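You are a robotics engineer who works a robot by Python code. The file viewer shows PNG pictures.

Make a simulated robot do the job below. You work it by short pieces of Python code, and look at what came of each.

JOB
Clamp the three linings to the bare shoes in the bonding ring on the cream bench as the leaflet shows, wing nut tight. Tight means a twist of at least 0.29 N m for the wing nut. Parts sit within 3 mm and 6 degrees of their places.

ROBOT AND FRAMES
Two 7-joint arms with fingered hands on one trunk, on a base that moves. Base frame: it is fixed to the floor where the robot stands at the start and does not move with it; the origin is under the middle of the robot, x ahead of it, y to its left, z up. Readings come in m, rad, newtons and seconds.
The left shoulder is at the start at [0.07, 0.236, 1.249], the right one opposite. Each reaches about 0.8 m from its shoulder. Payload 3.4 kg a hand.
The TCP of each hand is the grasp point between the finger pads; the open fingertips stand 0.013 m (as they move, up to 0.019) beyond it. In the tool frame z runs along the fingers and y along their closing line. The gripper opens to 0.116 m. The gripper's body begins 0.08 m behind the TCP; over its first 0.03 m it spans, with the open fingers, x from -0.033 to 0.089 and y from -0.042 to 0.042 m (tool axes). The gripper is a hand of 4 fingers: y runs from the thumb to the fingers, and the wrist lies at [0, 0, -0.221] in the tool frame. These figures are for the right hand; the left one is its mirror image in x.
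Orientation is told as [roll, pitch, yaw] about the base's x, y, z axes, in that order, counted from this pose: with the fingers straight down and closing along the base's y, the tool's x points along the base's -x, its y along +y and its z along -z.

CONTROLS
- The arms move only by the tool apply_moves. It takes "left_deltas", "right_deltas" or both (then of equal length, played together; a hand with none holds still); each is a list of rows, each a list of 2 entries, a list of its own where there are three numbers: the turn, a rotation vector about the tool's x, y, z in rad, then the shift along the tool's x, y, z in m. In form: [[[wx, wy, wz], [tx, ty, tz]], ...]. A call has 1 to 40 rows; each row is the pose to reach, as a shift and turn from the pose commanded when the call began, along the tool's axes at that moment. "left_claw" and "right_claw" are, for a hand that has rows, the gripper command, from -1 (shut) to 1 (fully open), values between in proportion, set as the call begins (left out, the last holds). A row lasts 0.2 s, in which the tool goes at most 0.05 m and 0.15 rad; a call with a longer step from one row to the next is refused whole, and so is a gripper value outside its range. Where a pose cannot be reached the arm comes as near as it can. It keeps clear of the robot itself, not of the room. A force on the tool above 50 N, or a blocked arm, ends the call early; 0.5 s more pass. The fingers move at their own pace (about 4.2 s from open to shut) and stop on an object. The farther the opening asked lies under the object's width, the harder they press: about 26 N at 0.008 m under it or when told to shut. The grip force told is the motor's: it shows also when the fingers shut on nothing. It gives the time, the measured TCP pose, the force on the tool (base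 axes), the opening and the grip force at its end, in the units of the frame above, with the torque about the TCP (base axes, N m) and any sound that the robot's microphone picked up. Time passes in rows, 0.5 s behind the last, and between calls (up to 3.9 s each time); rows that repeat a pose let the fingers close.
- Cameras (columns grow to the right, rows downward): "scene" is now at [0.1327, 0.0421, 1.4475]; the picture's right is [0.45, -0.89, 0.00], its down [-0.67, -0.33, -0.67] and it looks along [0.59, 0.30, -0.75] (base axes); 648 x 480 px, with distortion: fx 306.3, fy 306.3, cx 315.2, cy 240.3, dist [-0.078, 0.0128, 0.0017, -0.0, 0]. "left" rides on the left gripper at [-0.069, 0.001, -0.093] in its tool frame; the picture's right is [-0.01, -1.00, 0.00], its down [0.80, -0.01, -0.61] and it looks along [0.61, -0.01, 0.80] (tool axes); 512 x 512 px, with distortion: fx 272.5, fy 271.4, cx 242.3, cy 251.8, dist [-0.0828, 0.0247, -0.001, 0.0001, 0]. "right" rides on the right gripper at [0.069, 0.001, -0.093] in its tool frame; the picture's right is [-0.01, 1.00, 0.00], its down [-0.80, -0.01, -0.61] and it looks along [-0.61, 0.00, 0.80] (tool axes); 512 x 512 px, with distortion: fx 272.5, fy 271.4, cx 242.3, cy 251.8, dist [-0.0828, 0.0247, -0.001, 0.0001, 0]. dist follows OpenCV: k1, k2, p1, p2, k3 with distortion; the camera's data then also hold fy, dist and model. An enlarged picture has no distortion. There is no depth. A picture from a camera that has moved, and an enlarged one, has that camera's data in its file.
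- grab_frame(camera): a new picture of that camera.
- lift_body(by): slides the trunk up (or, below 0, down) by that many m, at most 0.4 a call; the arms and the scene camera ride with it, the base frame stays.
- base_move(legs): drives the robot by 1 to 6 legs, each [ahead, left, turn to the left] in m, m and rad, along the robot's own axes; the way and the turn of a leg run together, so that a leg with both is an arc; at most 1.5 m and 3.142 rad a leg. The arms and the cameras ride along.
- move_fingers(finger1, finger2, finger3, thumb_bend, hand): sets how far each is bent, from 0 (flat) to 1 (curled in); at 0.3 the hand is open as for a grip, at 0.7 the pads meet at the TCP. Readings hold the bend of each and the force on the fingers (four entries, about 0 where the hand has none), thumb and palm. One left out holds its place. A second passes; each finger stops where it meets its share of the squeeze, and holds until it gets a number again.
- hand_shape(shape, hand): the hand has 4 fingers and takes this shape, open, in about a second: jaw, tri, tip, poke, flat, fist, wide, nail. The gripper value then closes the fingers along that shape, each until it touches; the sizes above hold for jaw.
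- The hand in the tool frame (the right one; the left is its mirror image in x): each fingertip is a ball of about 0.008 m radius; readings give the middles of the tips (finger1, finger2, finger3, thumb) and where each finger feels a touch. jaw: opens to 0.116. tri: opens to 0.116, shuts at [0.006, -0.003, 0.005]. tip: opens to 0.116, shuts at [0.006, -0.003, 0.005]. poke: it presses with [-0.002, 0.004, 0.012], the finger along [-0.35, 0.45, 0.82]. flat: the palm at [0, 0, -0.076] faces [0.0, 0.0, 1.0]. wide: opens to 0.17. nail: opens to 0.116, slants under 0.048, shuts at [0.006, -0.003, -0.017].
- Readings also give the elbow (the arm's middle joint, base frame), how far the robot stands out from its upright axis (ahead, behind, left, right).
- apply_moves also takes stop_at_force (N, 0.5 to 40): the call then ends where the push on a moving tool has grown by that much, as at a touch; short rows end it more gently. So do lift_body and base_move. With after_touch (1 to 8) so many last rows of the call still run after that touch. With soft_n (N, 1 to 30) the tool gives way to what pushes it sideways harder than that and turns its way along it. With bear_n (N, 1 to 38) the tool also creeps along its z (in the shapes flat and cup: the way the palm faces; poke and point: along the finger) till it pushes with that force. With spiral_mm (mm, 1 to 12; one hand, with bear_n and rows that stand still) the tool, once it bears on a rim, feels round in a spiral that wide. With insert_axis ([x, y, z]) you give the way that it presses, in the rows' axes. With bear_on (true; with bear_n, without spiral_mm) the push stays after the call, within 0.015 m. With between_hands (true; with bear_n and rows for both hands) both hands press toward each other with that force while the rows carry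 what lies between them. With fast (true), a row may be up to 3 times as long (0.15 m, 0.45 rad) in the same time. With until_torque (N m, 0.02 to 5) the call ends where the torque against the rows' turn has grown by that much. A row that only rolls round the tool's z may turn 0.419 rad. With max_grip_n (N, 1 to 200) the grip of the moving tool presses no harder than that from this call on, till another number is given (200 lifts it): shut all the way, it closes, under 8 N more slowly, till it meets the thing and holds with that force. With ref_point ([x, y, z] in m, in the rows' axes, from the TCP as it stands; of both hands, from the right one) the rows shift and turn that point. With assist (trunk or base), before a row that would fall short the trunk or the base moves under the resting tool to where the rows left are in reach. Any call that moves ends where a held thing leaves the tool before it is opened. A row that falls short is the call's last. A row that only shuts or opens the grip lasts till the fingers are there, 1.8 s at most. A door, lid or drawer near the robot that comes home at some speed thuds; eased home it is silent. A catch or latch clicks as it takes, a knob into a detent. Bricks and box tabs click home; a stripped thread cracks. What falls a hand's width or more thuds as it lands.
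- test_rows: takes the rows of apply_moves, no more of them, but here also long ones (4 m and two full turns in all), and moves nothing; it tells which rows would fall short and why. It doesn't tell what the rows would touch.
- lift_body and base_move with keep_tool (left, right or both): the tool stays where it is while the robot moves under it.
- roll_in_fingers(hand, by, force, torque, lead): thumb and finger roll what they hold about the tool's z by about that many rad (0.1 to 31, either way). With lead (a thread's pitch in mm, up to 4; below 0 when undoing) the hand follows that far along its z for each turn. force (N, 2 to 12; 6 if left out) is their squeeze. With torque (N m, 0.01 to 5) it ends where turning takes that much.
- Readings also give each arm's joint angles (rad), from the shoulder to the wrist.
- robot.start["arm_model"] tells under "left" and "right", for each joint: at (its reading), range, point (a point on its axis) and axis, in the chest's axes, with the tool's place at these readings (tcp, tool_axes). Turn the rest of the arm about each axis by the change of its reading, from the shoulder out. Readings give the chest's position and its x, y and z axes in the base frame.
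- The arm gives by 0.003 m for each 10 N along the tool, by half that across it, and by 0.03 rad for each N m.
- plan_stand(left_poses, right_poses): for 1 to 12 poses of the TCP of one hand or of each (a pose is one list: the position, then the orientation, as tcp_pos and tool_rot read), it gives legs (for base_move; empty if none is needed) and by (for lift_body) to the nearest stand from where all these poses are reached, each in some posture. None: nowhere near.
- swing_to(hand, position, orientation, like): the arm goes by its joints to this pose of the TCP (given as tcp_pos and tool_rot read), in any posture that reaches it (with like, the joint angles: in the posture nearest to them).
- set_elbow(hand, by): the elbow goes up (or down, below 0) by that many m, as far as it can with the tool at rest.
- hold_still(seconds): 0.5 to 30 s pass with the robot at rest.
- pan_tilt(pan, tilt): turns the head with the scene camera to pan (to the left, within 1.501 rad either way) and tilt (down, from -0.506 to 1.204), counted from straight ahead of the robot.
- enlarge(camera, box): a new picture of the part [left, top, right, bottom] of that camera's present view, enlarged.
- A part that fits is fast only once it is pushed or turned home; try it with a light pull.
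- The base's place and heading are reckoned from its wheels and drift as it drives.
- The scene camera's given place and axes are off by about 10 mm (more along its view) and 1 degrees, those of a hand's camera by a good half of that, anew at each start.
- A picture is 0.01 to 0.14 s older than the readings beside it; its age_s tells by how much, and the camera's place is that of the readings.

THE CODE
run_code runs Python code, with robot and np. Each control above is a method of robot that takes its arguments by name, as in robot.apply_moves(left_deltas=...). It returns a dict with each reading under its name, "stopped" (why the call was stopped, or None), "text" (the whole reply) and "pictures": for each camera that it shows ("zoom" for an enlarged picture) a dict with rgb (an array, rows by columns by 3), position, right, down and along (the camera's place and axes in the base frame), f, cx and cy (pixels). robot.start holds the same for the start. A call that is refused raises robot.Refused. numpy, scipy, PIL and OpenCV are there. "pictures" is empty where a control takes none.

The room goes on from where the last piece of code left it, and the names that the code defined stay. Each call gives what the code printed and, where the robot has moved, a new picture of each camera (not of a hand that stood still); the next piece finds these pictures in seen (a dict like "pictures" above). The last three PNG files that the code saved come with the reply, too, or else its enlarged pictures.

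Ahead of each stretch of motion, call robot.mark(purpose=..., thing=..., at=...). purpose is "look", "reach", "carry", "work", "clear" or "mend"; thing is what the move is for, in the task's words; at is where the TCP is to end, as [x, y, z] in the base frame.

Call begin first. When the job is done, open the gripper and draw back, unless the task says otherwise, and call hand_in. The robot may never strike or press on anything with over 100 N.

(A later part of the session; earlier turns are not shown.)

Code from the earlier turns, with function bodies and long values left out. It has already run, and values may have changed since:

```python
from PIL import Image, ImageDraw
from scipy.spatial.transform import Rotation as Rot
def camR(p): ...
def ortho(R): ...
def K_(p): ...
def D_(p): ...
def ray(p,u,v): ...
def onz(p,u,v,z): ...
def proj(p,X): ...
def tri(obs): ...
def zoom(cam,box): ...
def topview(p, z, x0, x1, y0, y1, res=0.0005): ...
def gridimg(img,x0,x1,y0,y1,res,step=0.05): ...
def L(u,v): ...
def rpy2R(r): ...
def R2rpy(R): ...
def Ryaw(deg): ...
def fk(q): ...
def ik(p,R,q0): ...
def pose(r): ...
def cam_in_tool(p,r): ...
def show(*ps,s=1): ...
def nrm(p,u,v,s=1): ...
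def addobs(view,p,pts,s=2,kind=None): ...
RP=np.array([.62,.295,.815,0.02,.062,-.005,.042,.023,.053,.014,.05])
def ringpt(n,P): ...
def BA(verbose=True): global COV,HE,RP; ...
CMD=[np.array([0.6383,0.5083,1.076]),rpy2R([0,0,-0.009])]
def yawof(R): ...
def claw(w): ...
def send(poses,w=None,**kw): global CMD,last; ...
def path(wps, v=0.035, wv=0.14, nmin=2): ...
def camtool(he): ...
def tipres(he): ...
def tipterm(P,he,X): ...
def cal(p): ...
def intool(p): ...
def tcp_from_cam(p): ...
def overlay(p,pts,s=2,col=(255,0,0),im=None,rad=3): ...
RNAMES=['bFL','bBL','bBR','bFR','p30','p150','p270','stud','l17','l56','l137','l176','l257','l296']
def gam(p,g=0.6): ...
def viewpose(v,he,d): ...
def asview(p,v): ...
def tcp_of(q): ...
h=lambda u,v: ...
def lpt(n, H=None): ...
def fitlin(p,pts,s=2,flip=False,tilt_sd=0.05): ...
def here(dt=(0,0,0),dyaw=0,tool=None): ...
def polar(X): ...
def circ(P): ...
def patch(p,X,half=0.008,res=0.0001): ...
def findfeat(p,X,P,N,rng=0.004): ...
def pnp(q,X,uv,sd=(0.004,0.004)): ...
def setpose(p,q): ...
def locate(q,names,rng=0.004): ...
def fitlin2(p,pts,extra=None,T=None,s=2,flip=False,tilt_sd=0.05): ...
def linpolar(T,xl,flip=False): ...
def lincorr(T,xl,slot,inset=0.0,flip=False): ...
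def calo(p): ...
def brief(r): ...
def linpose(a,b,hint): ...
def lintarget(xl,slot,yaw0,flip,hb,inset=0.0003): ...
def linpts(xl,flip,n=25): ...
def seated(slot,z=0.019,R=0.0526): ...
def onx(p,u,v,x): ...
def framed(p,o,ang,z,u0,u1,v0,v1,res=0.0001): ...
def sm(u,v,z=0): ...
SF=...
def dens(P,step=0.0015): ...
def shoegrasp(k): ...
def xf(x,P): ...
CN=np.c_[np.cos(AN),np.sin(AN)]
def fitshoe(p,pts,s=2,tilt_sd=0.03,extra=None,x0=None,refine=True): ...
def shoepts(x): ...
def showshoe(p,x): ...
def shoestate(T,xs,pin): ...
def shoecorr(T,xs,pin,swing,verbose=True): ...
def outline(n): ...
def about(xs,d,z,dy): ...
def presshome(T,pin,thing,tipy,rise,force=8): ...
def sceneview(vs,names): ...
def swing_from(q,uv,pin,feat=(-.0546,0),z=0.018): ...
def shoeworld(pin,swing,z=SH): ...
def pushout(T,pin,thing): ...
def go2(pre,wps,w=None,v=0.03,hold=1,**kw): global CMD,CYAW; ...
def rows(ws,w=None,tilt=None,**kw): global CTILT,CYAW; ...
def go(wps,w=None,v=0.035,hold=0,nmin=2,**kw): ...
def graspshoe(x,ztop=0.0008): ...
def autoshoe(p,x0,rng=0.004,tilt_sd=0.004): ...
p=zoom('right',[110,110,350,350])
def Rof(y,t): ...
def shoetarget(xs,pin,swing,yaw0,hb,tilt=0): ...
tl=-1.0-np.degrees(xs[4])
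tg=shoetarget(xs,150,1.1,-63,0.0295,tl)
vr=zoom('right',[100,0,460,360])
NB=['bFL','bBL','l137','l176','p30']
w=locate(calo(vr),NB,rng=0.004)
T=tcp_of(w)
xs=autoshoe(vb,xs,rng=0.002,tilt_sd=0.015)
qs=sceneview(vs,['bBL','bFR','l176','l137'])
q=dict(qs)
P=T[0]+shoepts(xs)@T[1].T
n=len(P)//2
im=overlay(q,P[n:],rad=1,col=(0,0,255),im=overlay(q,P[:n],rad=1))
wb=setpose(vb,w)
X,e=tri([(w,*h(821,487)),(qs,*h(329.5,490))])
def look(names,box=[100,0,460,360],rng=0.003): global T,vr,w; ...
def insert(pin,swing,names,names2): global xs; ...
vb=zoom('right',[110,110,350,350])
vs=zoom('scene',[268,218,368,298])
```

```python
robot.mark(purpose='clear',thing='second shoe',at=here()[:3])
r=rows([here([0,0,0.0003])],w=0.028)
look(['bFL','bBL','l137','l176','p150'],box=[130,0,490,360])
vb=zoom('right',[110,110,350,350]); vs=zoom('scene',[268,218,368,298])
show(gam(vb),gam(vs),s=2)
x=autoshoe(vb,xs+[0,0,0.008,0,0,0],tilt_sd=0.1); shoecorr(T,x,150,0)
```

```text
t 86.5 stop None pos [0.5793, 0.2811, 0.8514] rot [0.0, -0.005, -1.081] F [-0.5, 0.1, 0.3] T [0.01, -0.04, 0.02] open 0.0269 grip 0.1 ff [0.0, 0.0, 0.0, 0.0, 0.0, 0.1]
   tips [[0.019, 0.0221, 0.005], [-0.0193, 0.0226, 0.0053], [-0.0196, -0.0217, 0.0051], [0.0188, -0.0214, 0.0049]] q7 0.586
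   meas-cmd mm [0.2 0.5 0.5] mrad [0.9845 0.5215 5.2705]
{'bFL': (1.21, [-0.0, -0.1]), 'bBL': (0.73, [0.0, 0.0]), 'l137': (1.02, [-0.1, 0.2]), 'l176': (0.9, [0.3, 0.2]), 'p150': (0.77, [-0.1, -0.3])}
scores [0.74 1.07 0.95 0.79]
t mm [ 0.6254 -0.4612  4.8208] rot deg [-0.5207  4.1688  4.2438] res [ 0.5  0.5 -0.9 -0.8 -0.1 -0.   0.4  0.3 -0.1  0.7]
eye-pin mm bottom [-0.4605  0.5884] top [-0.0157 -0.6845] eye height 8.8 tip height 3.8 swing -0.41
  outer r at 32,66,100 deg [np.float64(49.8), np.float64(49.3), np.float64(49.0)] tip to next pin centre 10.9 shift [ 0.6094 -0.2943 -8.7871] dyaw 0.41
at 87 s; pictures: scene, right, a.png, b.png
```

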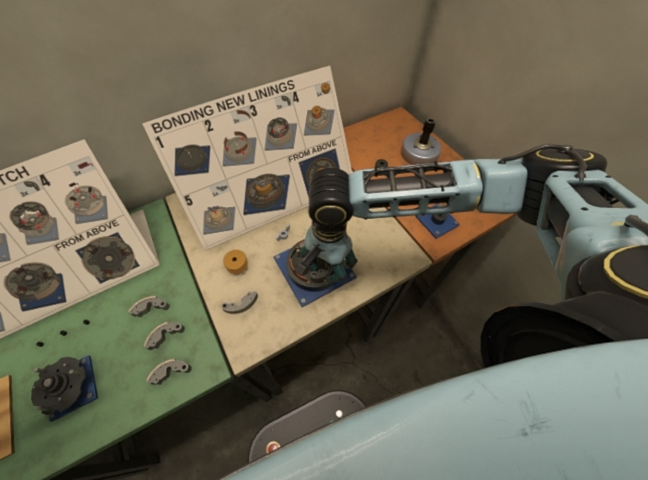

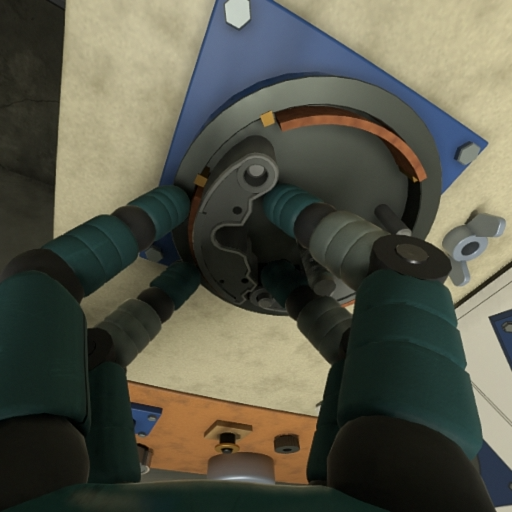

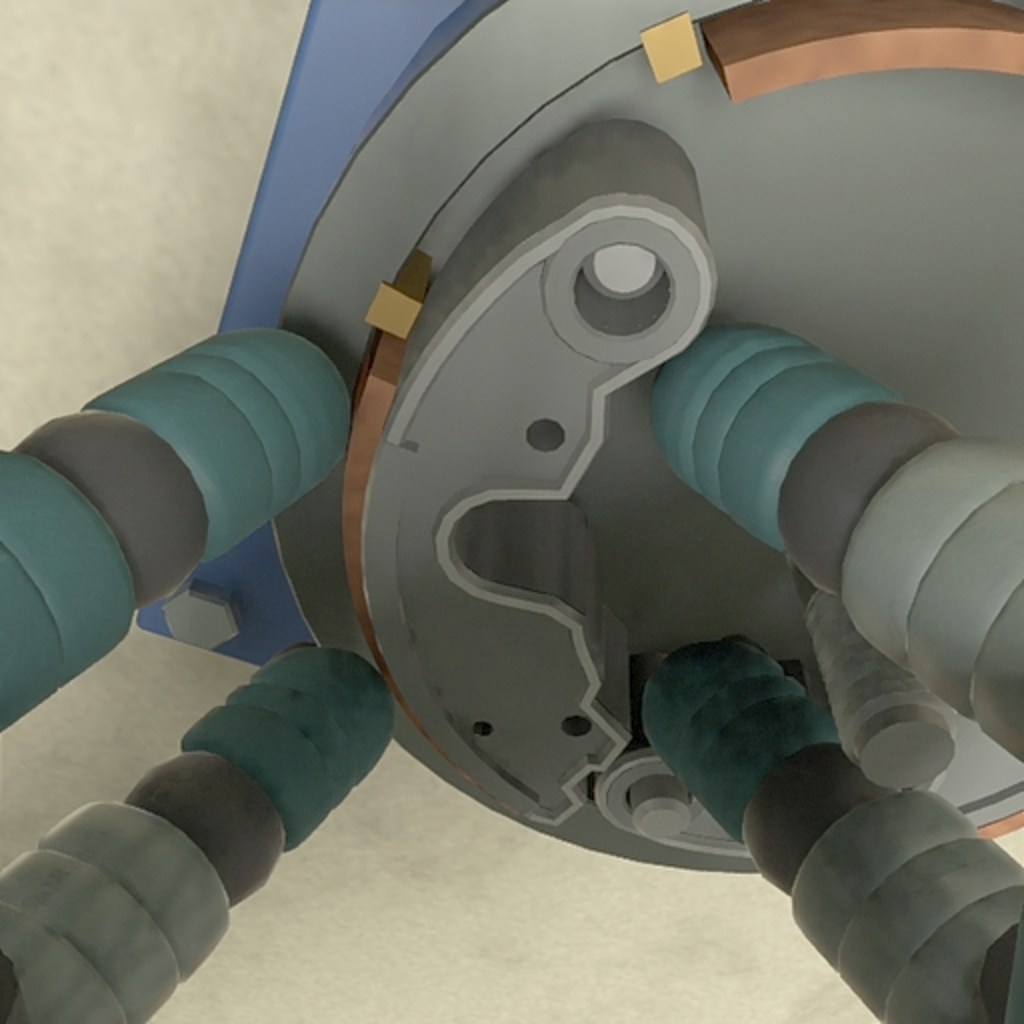

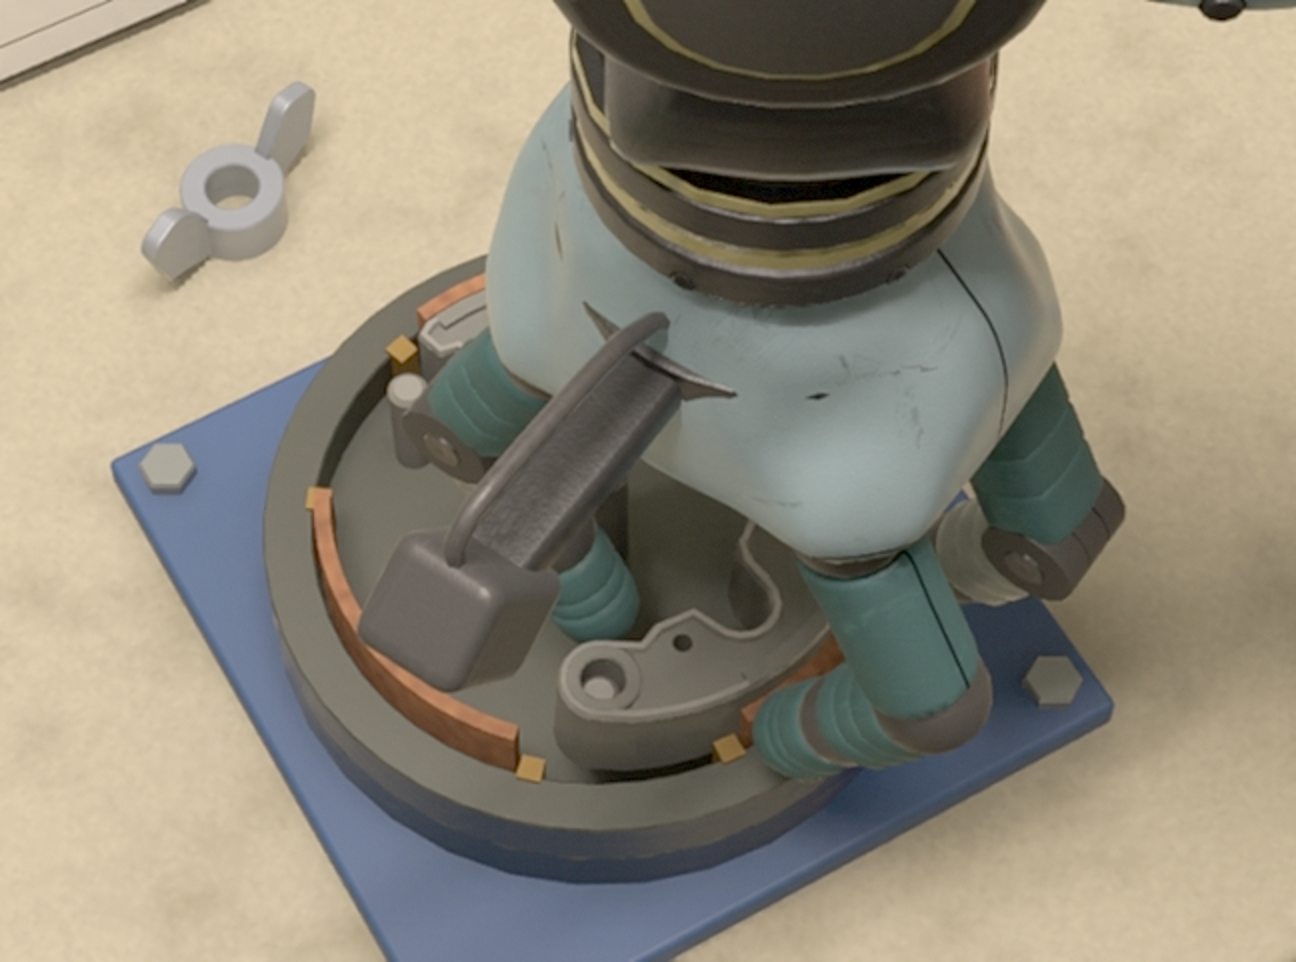

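```python
print(polar(T[0]))
r=presshome(T,150,'second shoe',0.022,0.012)
look(['bFL','bBL','l137','l176','p150'],box=[150,0,510,360]); print(polar(T[0]))
vb=zoom('right',[140,100,380,340]); vs=zoom('scene',[268,218,368,298])
q=setpose(vb,w); q['rgb']=gam(vb)
show(overlay(q,shoeworld(150,0),rad=1),Image.fromarray(gam(vs)).resize((1296,962),Image.BICUBIC),Image.fromarray(gam(vr)).resize((1024,1024),Image.BICUBIC))
```

```text
[[ 34.9372 200.9278  30.6522]]
t 87.9 stop None pos [0.562, 0.2749, 0.8628] rot [0.0, -0.003, -1.089] F [-0.9, 0.2, -0.5] T [0.03, 0.01, 0.01] open 0.027 grip 0.1 ff [0.1, 0.0, 0.0, 0.1, 0.0, 0.0]
   tips [[0.019, 0.0221, 0.005], [-0.0193, 0.0226, 0.0053], [-0.0196, -0.0217, 0.0051], [0.0188, -0.0214, 0.0049]] q7 0.621
   meas-cmd mm [-2.1199 -1.1767 -0.082 ] mrad [ 2.7577  1.4468 -2.7295]
CMD reset
t 90.0 stop stopped in row 7 (right hand): the force on the tool changed by as much as was asked; the commanded pose now lies on the row's line, as far along as the tool got pos [0.5655, 0.2756, 0.8526] rot [0.003, -0.004, -1.088] F [-0.1, -1.3, 3.0] T [-0.02, -0.12, -0.02] open 0.0269 grip 0.1 ff [0.3, 2.6, 0.1, 0.1, 0.1, 0.0]
   tips [[0.0189, 0.022, 0.0046], [-0.0193, 0.0226, 0.0053], [-0.0196, -0.0217, 0.0051], [0.0188, -0.0214, 0.0049]] q7 0.613
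    {'right_touch': [None, [-0.0164, 0.0234, 0.0135], None, None]}
   meas-cmd mm [0. 0. 0.] mrad [ 3.2667 -1.6727 -1.7143]
{'bFL': (1.39, [0.1, -0.0]), 'bBL': (0.66, [-0.0, -0.1]), 'l137': (1.19, [-0.1, 0.0]), 'l176': (0.97, [0.1, 0.2]), 'p150': (1.02, [-0.1, -0.0])}
[[ 50.4795 200.3694  33.8507]]
at 90 s; pictures: scene, right, a.png, b.png, c.png
```

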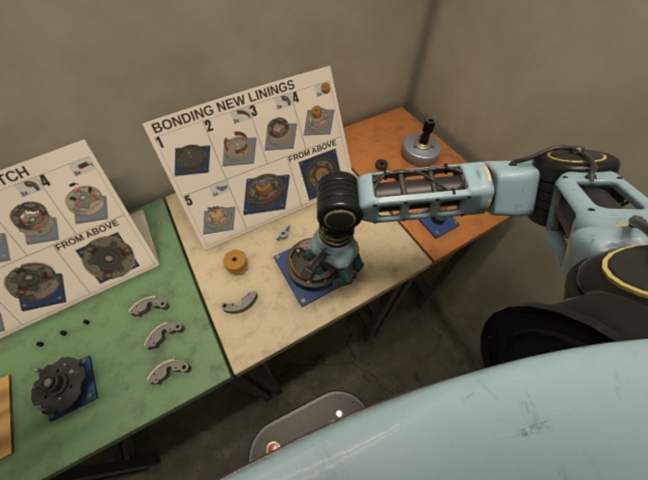

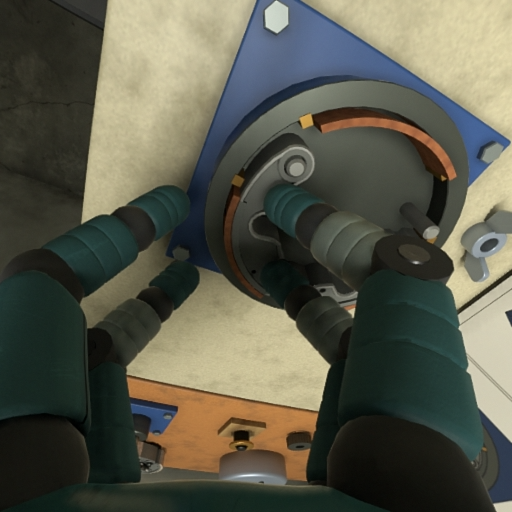

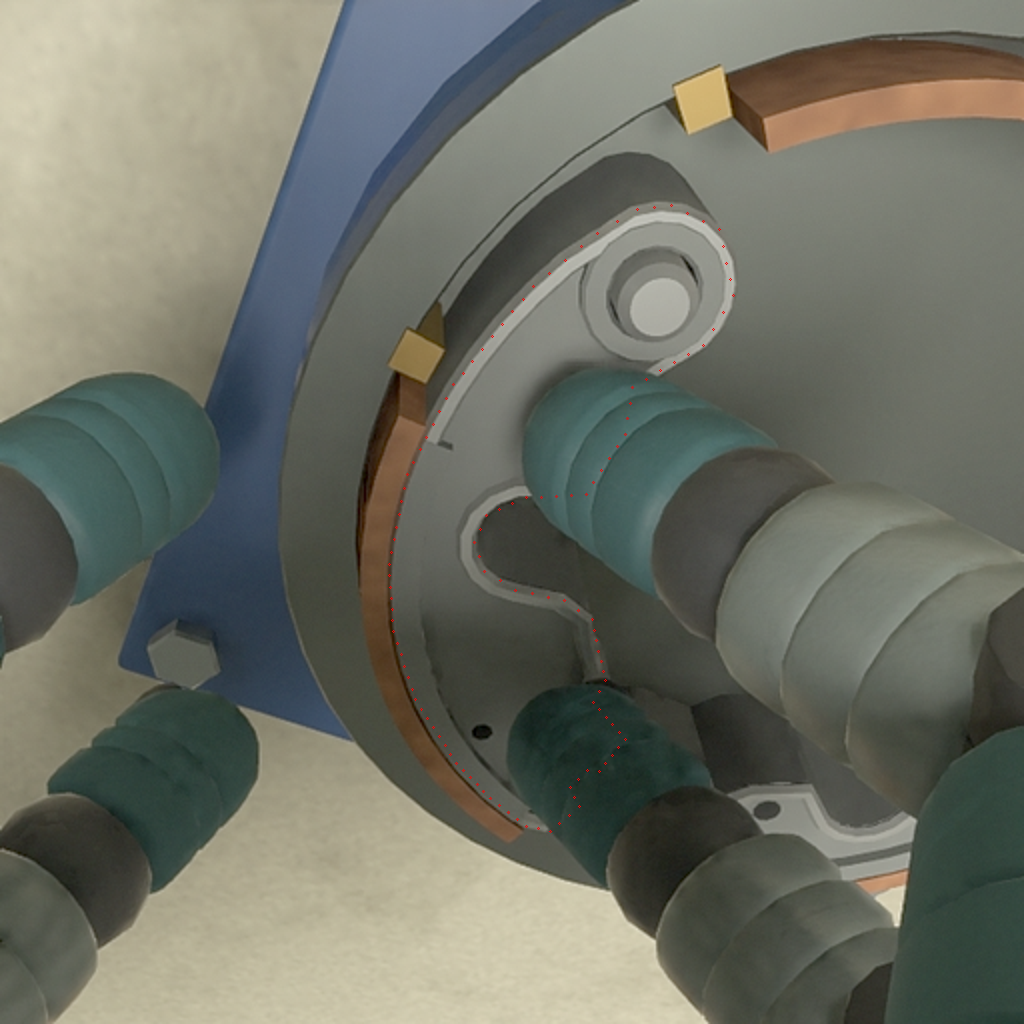

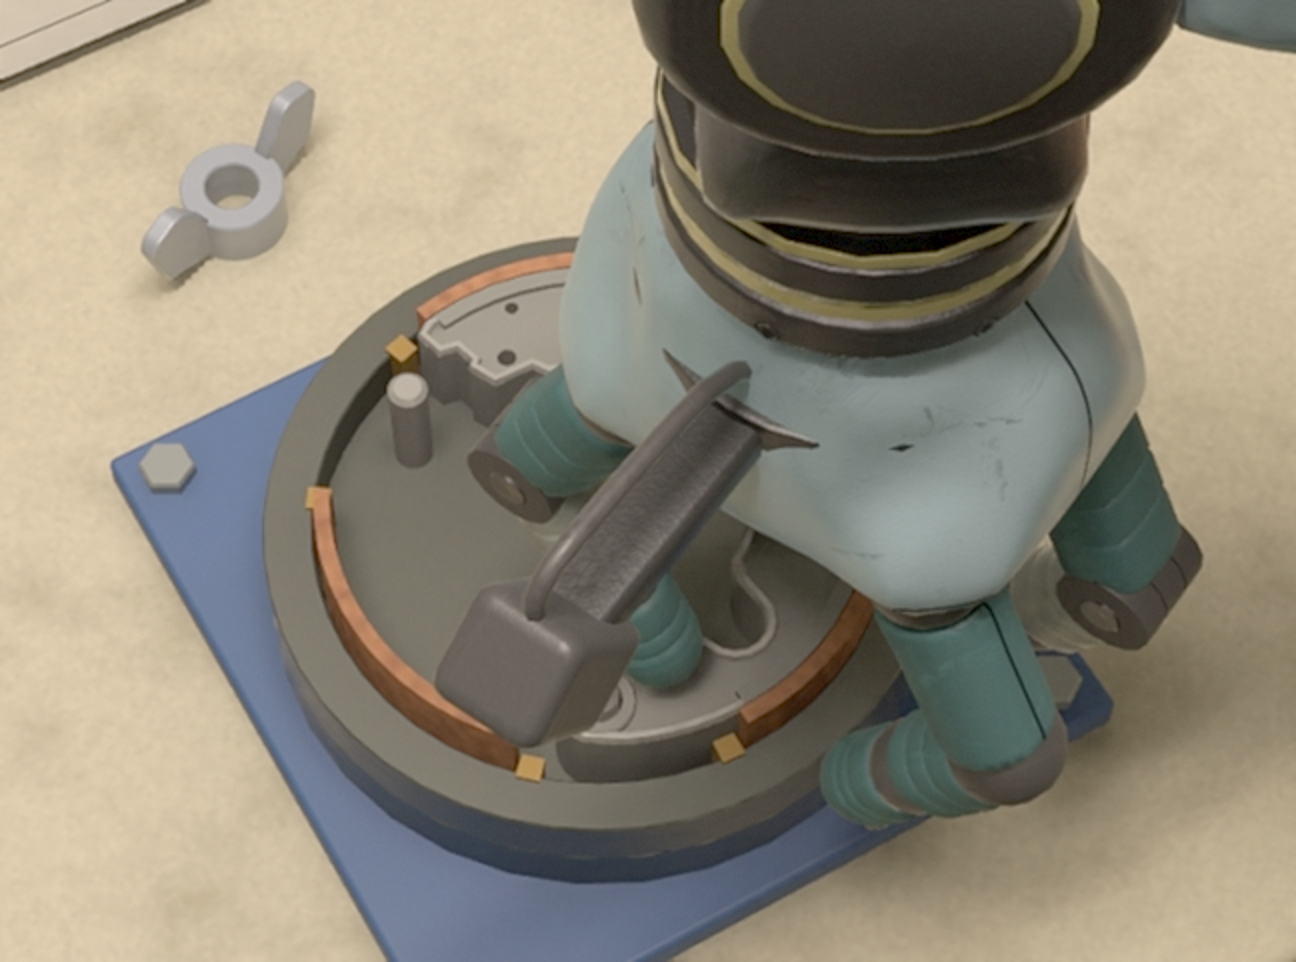

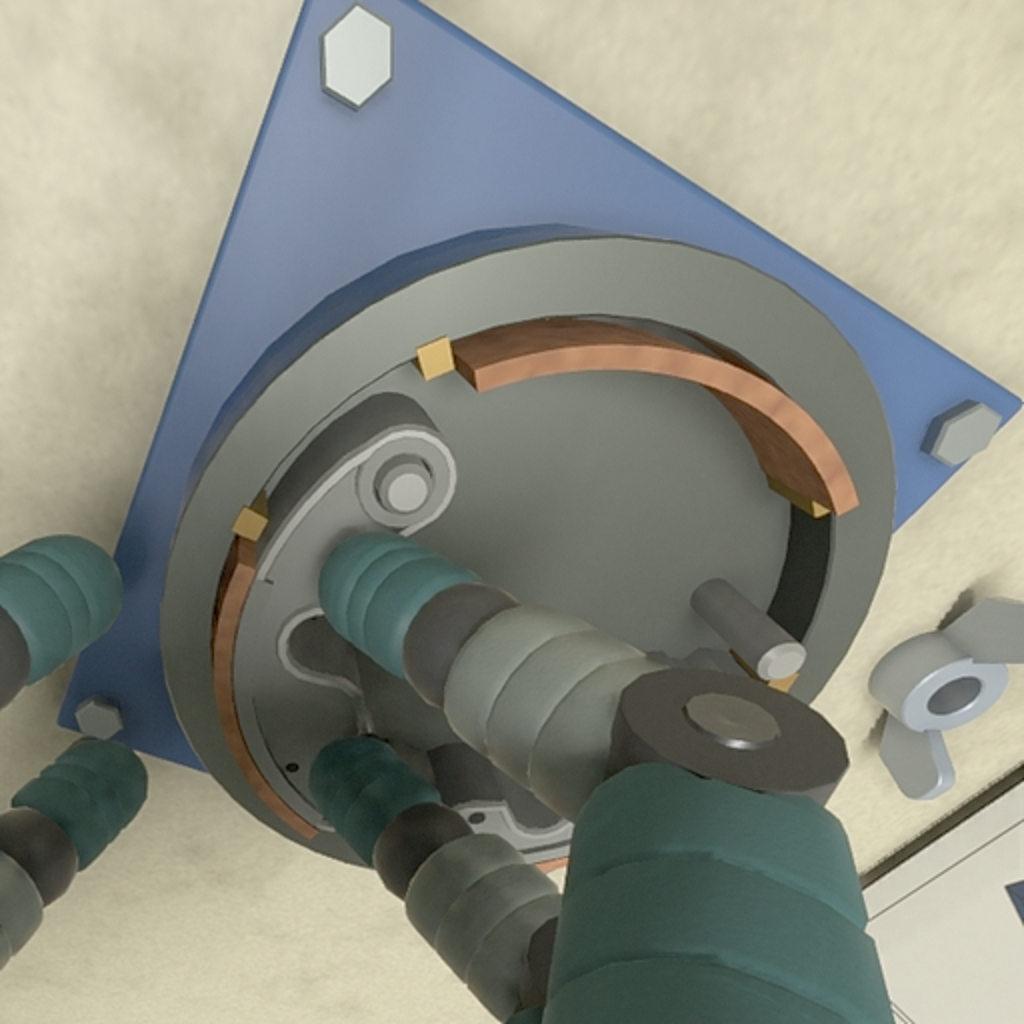

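```python
va=setpose(zoom('right',[290,85,376,171]),w); vc=setpose(zoom('right',[395,120,481,206]),w)
vs2=zoom('scene',[280,250,334,290])
show(gam(va),gam(vc),gam(vs2),s=2)
```

```text
at 90 s; pictures: a.png, b.png, c.png
```

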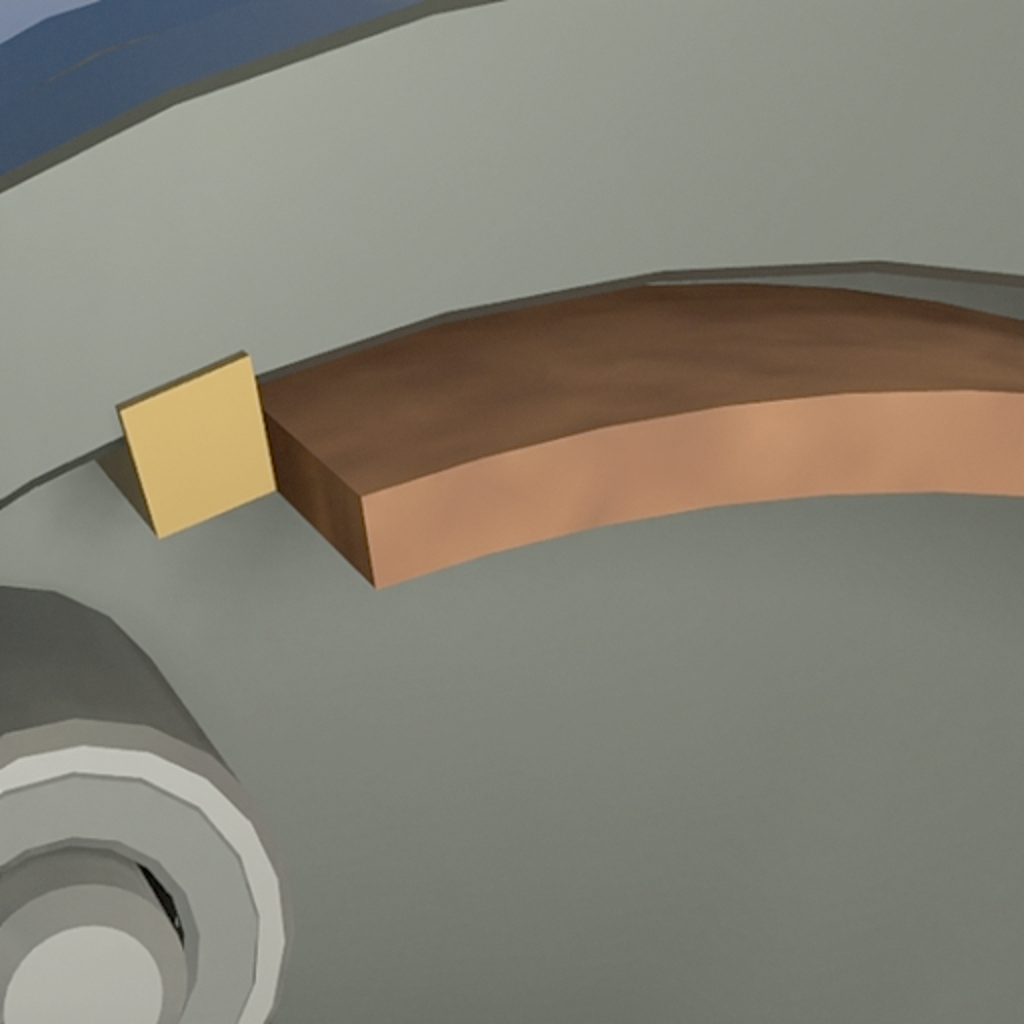

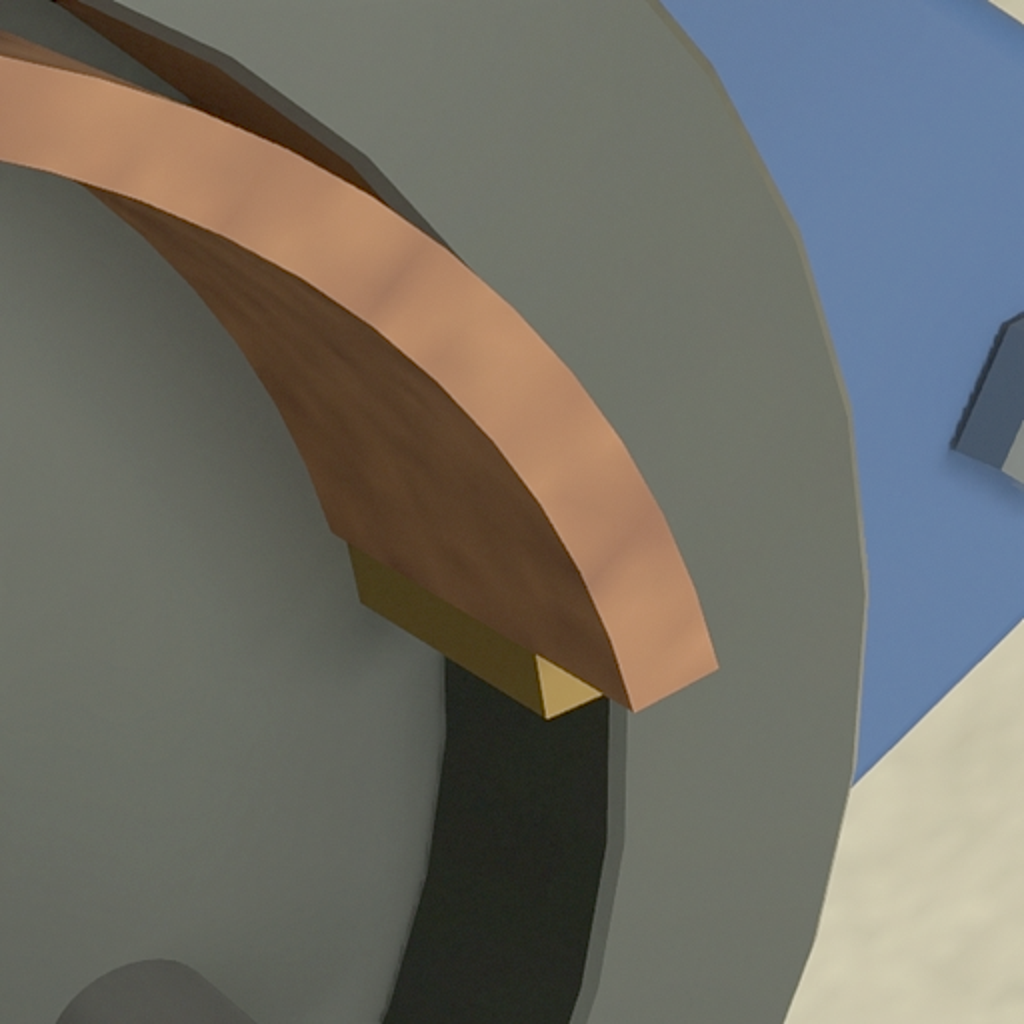

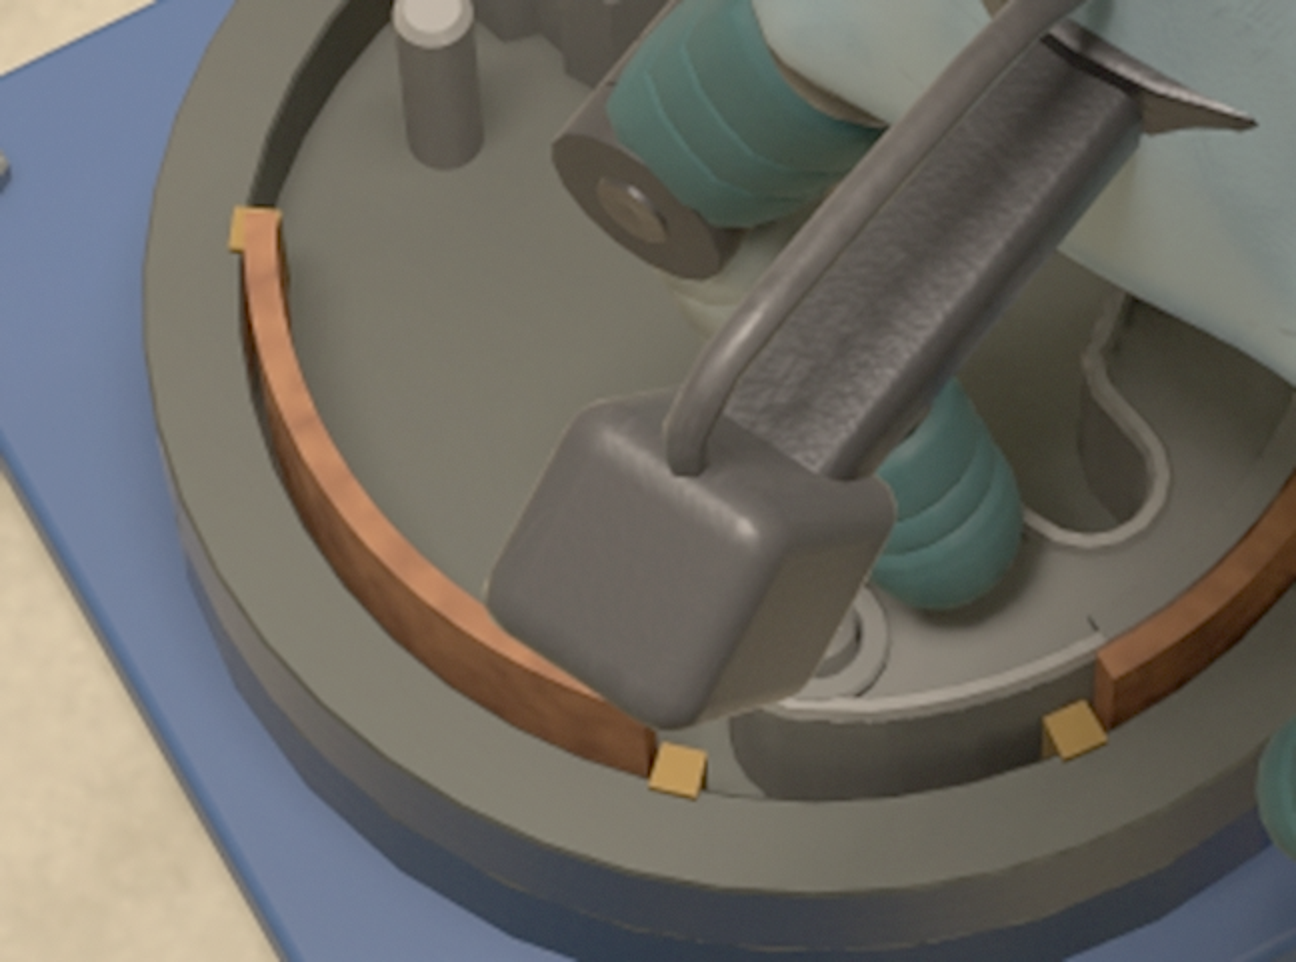

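```python
print('pivot end bottom inner',polar([onz(vc,*h(*uv),RP[2]) for uv in [(331,531),(280,410),(175,262)]]))
for z in(0.0185,0.019,0.0195): print(z,'pivot end top',polar([onz(vc,*h(*uv),RP[2]+z) for uv in [(635,712),(719,668),(175,212)]]).round(2).tolist(),'tip end',polar([onz(va,*h(*uv),RP[2]+z) for uv in [(376,588),(363,495)]]).round(2).tolist())
print('outer bottom',polar([onz(va,*h(*uv),RP[2]) for uv in [(750,284),(1000,316)]]))
```

```text
pivot end bottom inner [[49.4645 59.0369  0.    ]
 [49.3275 66.7078  0.    ]
 [49.2067 77.0333  0.    ]]
0.0185 pivot end top [[50.21, 57.51, 18.5], [53.11, 57.64, 18.5], [48.76, 92.89, 18.5]] tip end [[47.78, 132.65, 18.5], [50.7, 132.62, 18.5]]
0.019 pivot end top [[49.97, 57.97, 19.0], [52.85, 58.07, 19.0], [48.76, 93.27, 19.0]] tip end [[47.94, 132.77, 19.0], [50.85, 132.74, 19.0]]
0.0195 pivot end top [[49.74, 58.43, 19.5], [52.6, 58.51, 19.5], [48.76, 93.65, 19.5]] tip end [[48.09, 132.89, 19.5], [50.99, 132.85, 19.5]]
outer bottom [[ 51.2527 111.9296   0.    ]
 [ 51.4074 101.3527   0.    ]]
at 90 s; pictures: none, as the robot has not moved
```

```python
off=CMD[0]-T[0]; print(off)
gC,yC=shoegrasp('C'); uu=np.array([np.cos(np.radians(114)),np.sin(np.radians(114)),0])
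def PF(rr,hh): return list(RP[:3]+uu*rr-Ryaw(yC)@[-0.019,0.028,0]+[0,0,hh]+off)+[yC]
robot.mark(purpose='mend',thing='press third lining back against the ring wall',at=PF(0.044,0.0155)[:3])
off=off*np.array([0.5,0.5,1])
r=go([here([-0.002,0.003,0.024],-3),here([-0.006,0.04,0.033],-17),PF(0.035,0.05),PF(0.035,0.0175)],w=0.04,v=0.018,tilt=0)
vr=zoom('right',[170,120,512,462]); w=calo(vr); T=tcp_of(w)
b=T[0]+T[1]@np.array(r['right_fingertips'][1]); print('ball',polar(b))
w['rgb']=gam(vr); show(overlay(w,[ringpt(n,RP) for n in RNAMES]),gam(zoom('scene',[268,218,368,298])))
```

```text
[ 0.0017  0.0015 -0.001 ]
t 92.3 stop None pos [0.5652, 0.3449, 0.8381] rot [-0.004, -0.003, -1.538] F [0.5, 0.1, 0.2] T [0.0, 0.0, -0.03] open 0.0388 grip 0.1 ff [0.1, 0.1, 0.0, 0.0, 0.0, 0.0]
   tips [[0.0189, 0.028, 0.0055], [-0.0188, 0.0286, 0.0052], [-0.0184, -0.0276, 0.0046], [0.0191, -0.028, 0.0057]] q7 1.162
   meas-cmd mm [-2.9189 -0.2807  1.8507] mrad [-3.1255  3.9028  2.0914]
ball [[ 36.8861 114.5377  12.2088]]
at 92 s; pictures: scene, right, a.png, b.png
```

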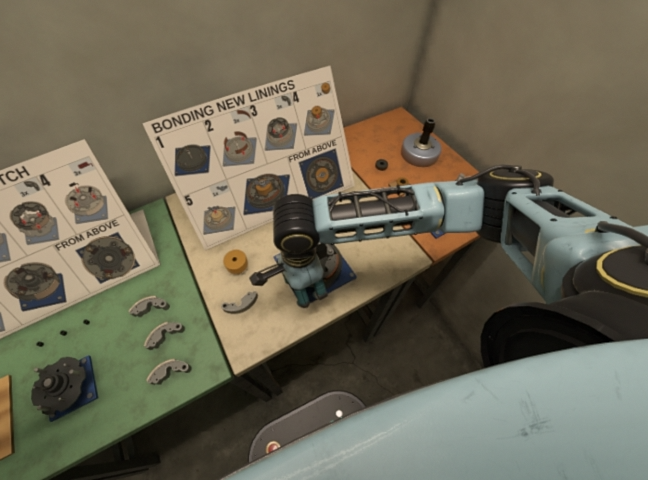

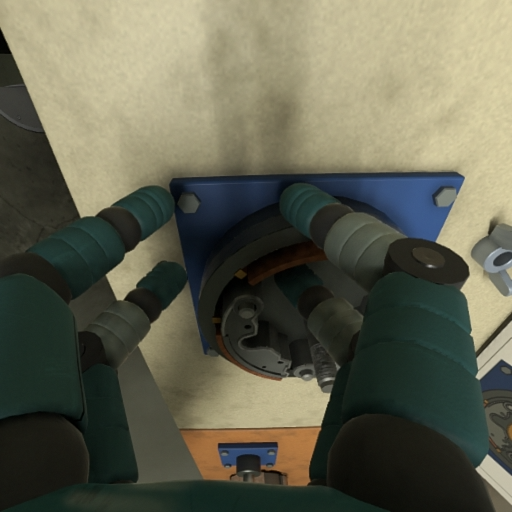

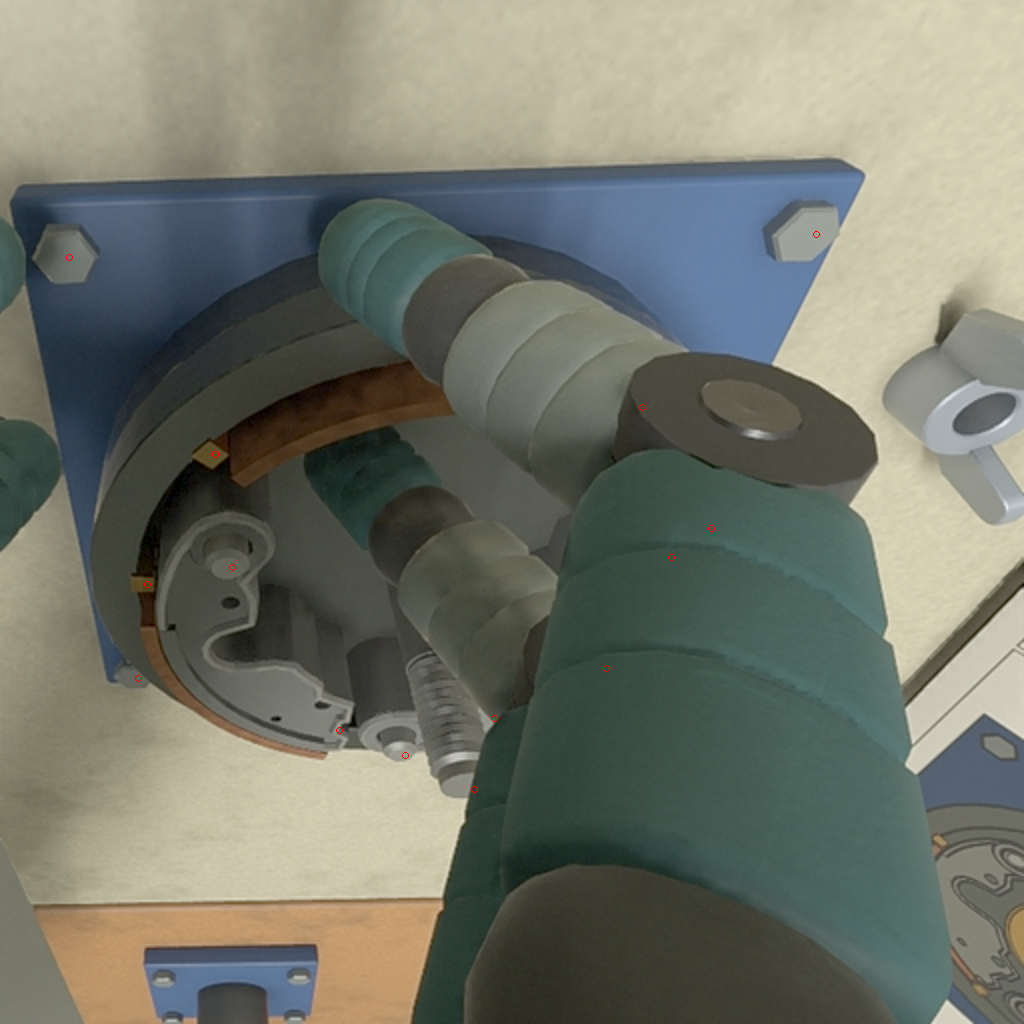

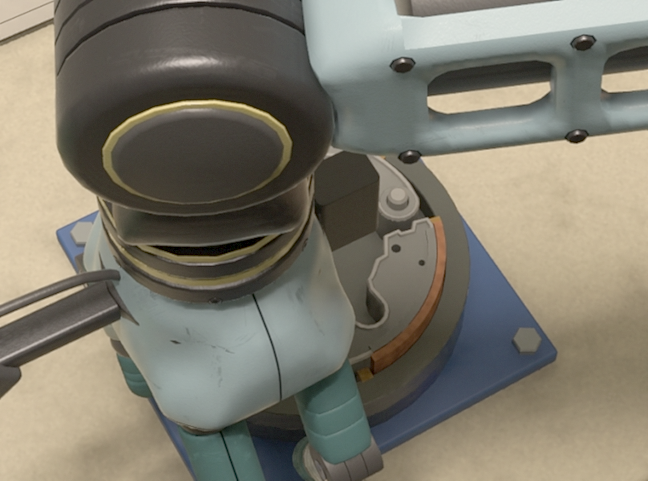

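```python
NL=['bFL','bBL','l137','l176','p150']
look(NL,box=[170,120,512,462]); b=T[0]+T[1]@np.array([-0.0188,0.0283,0.005]); print(polar(b))
dd=RP[:3]+uu*0.0455+[0,0,0.0108]-b; print(dd)
r=rows([here([dd[0]*f,dd[1]*f,dd[2]*min(1,f*3)]) for f in (0.2,0.4,0.6,0.75,0.88,1.0)],stop_at_force=2.5)
look(NL,box=[170,120,512,462]); b=T[0]+T[1]@np.array(r['right_fingertips'][1]); print(polar(b))
va=setpose(zoom('right',[225,220,345,340]),w); va['rgb']=gam(va)
show(overlay(va,np.vstack([seated(96.5,0.02,0.0529),seated(96.5,0.02,0.05)]),rad=2))
```

```text
{'bFL': (0.61, [0.1, -0.2]), 'bBL': (0.67, [-0.0, -0.0]), 'l137': (0.94, [-0.0, 0.3]), 'l176': (0.68, [-0.0, 0.1]), 'p150': (0.54, [0.0, -0.1])}
[[ 37.0349 113.2019  12.7558]]
[-0.002   0.0084 -0.002 ]
t 93.8 stop None pos [0.5642, 0.354, 0.8346] rot [-0.002, -0.003, -1.538] F [0.1, -0.9, 0.3] T [-0.01, -0.01, -0.03] open 0.0388 grip 0.1 ff [0.0, 0.7, 0.1, 0.0, 0.0, 0.0]
   tips [[0.0189, 0.028, 0.0055], [-0.0188, 0.0286, 0.0052], [-0.0184, -0.0276, 0.0046], [0.0191, -0.028, 0.0057]] q7 1.173
    {'right_touch': [None, [-0.0121, 0.0248, 0.0058], None, None]}
   meas-cmd mm [-1.9039  0.4135  0.3065] mrad [-3.062   1.9038  2.0944]
{'bFL': (0.51, [0.2, -0.2]), 'bBL': (0.63, [-0.1, -0.1]), 'l137': (0.83, [0.2, 0.6]), 'l176': (0.59, [-1.5, 0.1]), 'p150': (0.55, [0.2, -0.2])}
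[[ 43.8584 109.2667   9.7774]]
at 94 s; pictures: scene, right, a.png
```

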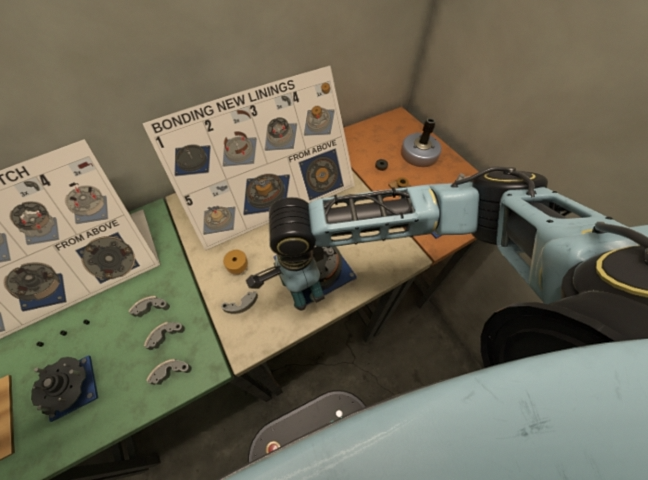

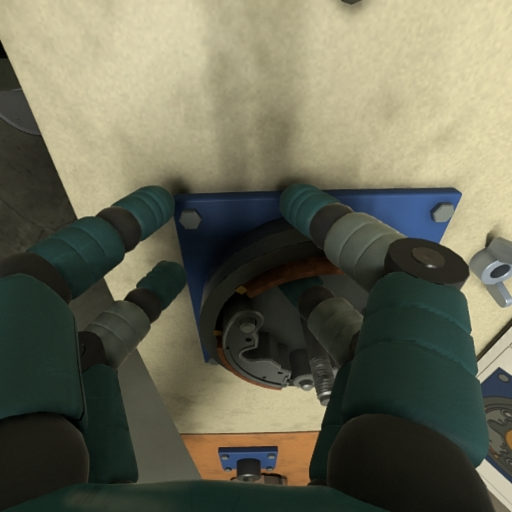

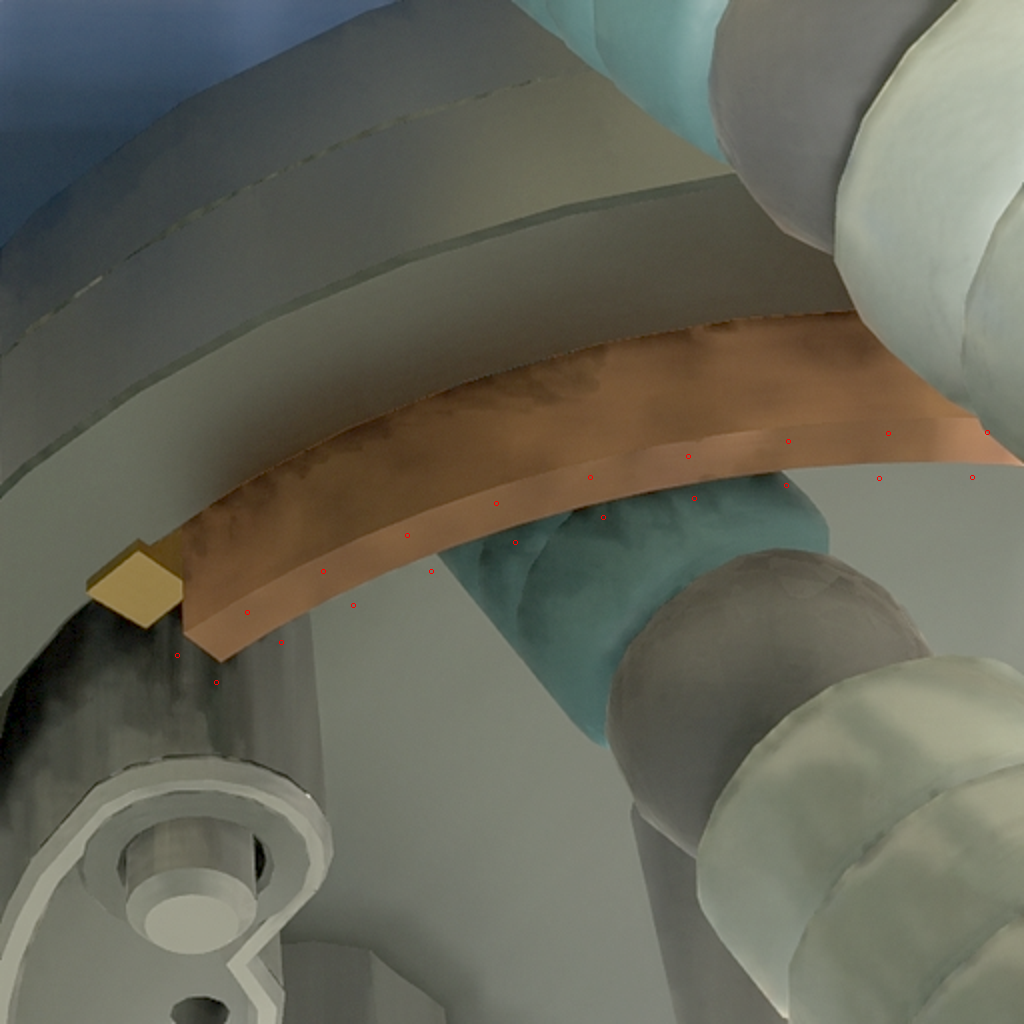

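```python
robot.mark(purpose='clear',thing='third lining',at=here(-uu*0.006)[:3])
r=rows([here(-uu*0.003),here(-uu*0.006+[0,0,0.0005])])
look(NL,box=[170,120,512,462]); b=T[0]+T[1]@np.array(r['right_fingertips'][1]); print(polar(b))
va=setpose(zoom('right',[225,220,345,340]),w); va['rgb']=gam(va)
show(overlay(va,np.vstack([seated(96.5,0.02,0.0529),seated(96.5,0.02,0.05)]),rad=2))
```

```text
t 94.8 stop None pos [0.5663, 0.3486, 0.8355] rot [-0.002, -0.003, -1.538] F [0.1, -0.4, -0.6] T [-0.03, 0.03, 0.0] open 0.0393 grip 0.1 ff [0.0, 0.0, 0.0, 0.0, 0.0, 0.0]
   tips [[0.0189, 0.028, 0.0055], [-0.0188, 0.0282, 0.0039], [-0.0184, -0.0276, 0.0046], [0.0191, -0.028, 0.0057]] q7 1.162
   meas-cmd mm [-2.2443  0.4947  0.7065] mrad [-3.062   1.9038  2.0944]
{'bFL': (0.64, [0.2, -0.1]), 'bBL': (0.65, [-0.0, -0.1]), 'l137': (0.82, [0.1, 0.3]), 'l176': (0.67, [-0.2, 0.2]), 'p150': (0.52, [-0.1, -0.3])}
[[ 38.9914 111.0594  12.2488]]
at 95 s; pictures: scene, right, a.png
```

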